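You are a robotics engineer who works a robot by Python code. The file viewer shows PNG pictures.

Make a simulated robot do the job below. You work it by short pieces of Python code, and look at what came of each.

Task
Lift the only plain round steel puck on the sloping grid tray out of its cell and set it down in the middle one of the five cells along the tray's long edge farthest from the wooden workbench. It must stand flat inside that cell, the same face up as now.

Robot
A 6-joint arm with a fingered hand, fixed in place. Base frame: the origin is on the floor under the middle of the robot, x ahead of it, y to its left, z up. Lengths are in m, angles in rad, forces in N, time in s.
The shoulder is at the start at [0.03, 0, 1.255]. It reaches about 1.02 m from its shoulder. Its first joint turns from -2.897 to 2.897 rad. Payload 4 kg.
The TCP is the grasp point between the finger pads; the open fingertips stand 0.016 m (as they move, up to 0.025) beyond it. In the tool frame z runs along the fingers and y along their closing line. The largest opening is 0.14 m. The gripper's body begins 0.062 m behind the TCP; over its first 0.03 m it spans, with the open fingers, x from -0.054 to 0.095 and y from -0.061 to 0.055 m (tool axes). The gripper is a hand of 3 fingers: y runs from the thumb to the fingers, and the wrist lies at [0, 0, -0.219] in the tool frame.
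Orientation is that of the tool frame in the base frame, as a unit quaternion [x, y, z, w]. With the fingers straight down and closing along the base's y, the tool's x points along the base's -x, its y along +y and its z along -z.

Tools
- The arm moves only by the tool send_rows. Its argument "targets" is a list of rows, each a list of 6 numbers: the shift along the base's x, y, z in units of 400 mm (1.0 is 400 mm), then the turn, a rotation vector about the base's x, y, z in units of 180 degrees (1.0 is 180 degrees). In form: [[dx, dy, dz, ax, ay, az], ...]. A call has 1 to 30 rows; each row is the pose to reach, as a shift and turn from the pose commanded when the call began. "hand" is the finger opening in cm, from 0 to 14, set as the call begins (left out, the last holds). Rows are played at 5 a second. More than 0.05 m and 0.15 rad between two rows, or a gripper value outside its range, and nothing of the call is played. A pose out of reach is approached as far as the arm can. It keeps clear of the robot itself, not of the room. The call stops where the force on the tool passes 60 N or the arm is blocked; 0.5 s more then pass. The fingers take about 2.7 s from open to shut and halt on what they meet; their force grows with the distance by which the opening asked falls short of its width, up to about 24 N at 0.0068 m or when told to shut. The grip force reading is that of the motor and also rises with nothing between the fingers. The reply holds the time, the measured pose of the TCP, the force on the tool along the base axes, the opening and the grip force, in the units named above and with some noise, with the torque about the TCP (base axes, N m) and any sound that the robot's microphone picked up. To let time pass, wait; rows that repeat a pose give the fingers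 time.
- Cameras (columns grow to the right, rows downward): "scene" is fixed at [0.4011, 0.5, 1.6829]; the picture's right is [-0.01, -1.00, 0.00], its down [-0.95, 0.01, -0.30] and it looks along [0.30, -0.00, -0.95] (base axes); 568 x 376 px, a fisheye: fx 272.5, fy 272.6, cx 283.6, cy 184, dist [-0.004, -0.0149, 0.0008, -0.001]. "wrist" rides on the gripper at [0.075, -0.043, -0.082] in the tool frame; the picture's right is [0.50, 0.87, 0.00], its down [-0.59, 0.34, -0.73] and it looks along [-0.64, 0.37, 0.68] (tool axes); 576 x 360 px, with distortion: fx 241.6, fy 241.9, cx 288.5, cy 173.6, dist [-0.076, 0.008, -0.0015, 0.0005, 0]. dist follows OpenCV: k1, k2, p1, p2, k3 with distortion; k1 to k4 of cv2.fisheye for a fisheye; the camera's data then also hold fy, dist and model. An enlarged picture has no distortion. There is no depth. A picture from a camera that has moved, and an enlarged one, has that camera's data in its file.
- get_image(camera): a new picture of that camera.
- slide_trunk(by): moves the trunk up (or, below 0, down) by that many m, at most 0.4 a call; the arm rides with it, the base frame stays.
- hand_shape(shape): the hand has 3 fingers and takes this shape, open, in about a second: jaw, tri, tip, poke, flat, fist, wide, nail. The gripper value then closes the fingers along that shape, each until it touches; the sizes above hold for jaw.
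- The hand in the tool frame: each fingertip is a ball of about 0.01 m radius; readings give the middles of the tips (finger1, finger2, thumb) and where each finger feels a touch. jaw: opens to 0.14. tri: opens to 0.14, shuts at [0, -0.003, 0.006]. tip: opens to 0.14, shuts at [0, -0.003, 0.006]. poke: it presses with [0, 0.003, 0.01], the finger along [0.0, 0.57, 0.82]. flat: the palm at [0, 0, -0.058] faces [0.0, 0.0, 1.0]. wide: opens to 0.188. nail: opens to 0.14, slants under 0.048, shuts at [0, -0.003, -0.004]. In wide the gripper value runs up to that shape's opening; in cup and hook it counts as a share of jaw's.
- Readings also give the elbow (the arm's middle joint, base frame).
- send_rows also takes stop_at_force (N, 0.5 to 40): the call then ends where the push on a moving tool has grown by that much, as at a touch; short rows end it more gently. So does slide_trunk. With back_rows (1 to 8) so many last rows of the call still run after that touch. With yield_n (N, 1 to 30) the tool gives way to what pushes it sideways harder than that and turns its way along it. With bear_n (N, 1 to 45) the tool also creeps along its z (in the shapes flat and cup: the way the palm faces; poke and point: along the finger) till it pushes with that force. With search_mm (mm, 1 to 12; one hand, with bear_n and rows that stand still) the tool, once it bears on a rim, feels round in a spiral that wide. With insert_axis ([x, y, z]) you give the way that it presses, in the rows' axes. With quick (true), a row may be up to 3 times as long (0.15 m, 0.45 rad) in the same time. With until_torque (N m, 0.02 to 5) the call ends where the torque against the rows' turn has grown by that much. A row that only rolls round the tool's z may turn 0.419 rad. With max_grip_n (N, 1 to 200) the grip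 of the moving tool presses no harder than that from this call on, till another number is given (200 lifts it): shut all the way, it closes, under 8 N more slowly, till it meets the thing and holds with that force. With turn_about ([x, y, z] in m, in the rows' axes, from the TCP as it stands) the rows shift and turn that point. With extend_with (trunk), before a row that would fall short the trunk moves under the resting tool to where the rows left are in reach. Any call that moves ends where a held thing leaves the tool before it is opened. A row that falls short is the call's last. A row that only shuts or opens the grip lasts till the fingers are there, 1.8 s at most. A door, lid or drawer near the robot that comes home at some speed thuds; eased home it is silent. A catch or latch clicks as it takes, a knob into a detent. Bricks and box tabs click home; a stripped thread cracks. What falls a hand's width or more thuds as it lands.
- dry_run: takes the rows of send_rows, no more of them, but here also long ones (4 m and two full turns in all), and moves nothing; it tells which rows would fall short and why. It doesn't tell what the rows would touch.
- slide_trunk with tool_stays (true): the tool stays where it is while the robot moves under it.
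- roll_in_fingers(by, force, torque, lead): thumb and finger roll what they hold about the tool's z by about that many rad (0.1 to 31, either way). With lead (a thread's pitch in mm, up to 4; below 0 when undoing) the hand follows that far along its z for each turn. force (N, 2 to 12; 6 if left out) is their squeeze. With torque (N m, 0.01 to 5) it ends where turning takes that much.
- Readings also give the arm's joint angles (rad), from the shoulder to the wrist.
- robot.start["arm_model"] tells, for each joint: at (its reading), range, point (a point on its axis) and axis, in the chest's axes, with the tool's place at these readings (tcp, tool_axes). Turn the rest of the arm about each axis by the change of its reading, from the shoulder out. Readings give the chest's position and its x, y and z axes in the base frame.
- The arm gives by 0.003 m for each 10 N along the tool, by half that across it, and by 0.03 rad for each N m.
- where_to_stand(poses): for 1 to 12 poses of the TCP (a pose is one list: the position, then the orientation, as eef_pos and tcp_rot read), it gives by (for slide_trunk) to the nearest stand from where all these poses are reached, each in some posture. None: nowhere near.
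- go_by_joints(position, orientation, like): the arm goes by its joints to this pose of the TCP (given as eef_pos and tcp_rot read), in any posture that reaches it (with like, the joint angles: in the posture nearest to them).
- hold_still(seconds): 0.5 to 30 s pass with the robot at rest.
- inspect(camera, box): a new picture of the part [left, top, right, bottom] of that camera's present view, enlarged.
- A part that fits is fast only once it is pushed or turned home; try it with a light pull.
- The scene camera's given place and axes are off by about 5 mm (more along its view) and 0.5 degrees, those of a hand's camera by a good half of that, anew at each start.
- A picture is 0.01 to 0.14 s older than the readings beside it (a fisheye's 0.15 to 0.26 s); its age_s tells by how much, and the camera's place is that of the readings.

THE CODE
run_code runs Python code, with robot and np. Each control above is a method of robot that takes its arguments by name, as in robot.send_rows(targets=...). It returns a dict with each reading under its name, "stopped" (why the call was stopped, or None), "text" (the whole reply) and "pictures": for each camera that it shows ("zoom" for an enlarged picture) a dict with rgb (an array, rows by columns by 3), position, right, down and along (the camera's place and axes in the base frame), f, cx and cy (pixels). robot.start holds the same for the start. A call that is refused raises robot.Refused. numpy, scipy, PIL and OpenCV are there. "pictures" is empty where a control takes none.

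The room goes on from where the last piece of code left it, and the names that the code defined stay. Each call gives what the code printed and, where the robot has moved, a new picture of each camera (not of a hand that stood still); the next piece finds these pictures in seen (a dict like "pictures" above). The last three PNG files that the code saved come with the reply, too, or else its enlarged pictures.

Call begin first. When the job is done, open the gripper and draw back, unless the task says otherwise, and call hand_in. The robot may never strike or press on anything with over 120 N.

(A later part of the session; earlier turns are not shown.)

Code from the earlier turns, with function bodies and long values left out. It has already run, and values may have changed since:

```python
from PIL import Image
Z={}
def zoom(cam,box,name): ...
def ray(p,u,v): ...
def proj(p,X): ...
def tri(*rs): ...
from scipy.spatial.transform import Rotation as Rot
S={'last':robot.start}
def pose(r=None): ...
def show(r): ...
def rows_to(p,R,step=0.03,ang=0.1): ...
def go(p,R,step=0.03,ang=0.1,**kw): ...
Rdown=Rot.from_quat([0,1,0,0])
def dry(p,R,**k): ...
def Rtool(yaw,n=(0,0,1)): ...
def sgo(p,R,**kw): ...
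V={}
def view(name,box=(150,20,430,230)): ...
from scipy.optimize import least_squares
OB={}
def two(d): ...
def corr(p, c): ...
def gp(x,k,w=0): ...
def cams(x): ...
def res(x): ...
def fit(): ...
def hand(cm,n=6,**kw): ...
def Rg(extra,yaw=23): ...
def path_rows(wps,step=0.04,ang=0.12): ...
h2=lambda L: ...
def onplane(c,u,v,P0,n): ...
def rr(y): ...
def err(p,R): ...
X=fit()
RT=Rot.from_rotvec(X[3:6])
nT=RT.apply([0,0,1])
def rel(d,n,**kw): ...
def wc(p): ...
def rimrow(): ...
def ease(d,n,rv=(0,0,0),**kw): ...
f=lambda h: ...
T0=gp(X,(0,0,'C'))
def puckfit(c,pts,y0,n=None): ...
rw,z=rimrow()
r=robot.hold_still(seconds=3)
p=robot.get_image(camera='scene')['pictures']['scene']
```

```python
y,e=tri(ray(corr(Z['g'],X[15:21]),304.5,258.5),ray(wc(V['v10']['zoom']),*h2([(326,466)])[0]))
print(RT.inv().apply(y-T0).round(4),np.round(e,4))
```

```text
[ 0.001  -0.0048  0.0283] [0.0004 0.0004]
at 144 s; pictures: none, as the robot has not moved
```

```python
OB['v10']=(V['v10']['zoom'],'w',two({(0,0,'R'):(223,367),(0,0,'B'):(404,334),(0,0,'L'):(470,488),(1,1,'R'):(337,541),(1,1,'B'):(486,525),(1,1,'L'):(531,627),(1,1,'T'):(399,636),(0,2,'R'):(537,519),(0,2,'B'):(712,501),(0,2,'L'):(728,612),(0,2,'T'):(575,623),(1,-1,'L'):(268,513),(2,0,'B'):(294,546),(2,0,'L'):(357,639)}))
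OB['g']=(Z['g'],'s',{(0,0,'T'):(266,89),(0,0,'L'):(104,264),(0,0,'B'):(286,451),(0,0,'R'):(443,262),(1,1,'R'):(217,41),(1,1,'B'):(53,213),(1,-1,'L'):(310,42),(1,-1,'B'):(485,211)})
X=fit();C=cams(X);RT=Rot.from_rotvec(X[3:6]);nT=RT.apply([0,0,1]);T0=gp(X,(0,0,'C'))
rim={'g':[(211,262),(398,258),(307,159),(304,358)],'v10':h2([(251,452),(402,480),(305,411),(345,525)])}
s=least_squares(rr,np.r_[T0+nT*0.033,0.0376],x_scale=0.001);print(RT.inv().apply(s.x[:3]-T0).round(4),s.x[3],s.fun.round(1))
```

```text
rms 0.9056960072808421
tray [ 4.251e-01  3.999e-01  9.517e-01  1.209e-01  4.200e-03 -4.000e-04
  9.090e-02  9.090e-02  7.040e-02] [0.002  0.0019 0.0027 0.0023 0.0023 0.0022 0.0002 0.0002 0.0002]
wrist [-0.0005  0.0008 -0.005  -0.0011  0.0056  0.0024] [0.0017 0.0024 0.0019 0.0016 0.0021 0.0027]
scene [0.0021 0.002  0.0105 0.0001 0.     0.0037]
[[ 0.0005  0.0001  0.0003 -0.0008  0.0024  0.001 ]
 [-0.0001  0.0002 -0.0003 -0.0001 -0.0006 -0.0005]
 [-0.0001 -0.0001  0.0001  0.0007 -0.0001 -0.001 ]
 [-0.     -0.0003 -0.0003  0.0018 -0.     -0.0003]
 [ 0.0001 -0.0001 -0.0003 -0.     -0.      0.0003]
 [ 0.0002 -0.0004  0.0009  0.0008  0.0001  0.0017]
 [-0.0005  0.0004 -0.0005 -0.0002 -0.0014 -0.0002]
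 [-0.0001  0.0003 -0.0001 -0.0022  0.0006 -0.0006]]
[ 0.0013 -0.0029  0.0335] 0.03755910804407521 [-0.4  0.  -0.  -0.2 -0.1  0.3  0.2  0.2]
at 144 s; pictures: none, as the robot has not moved
```

Request:
hand_in()

```text
Handed in.
```

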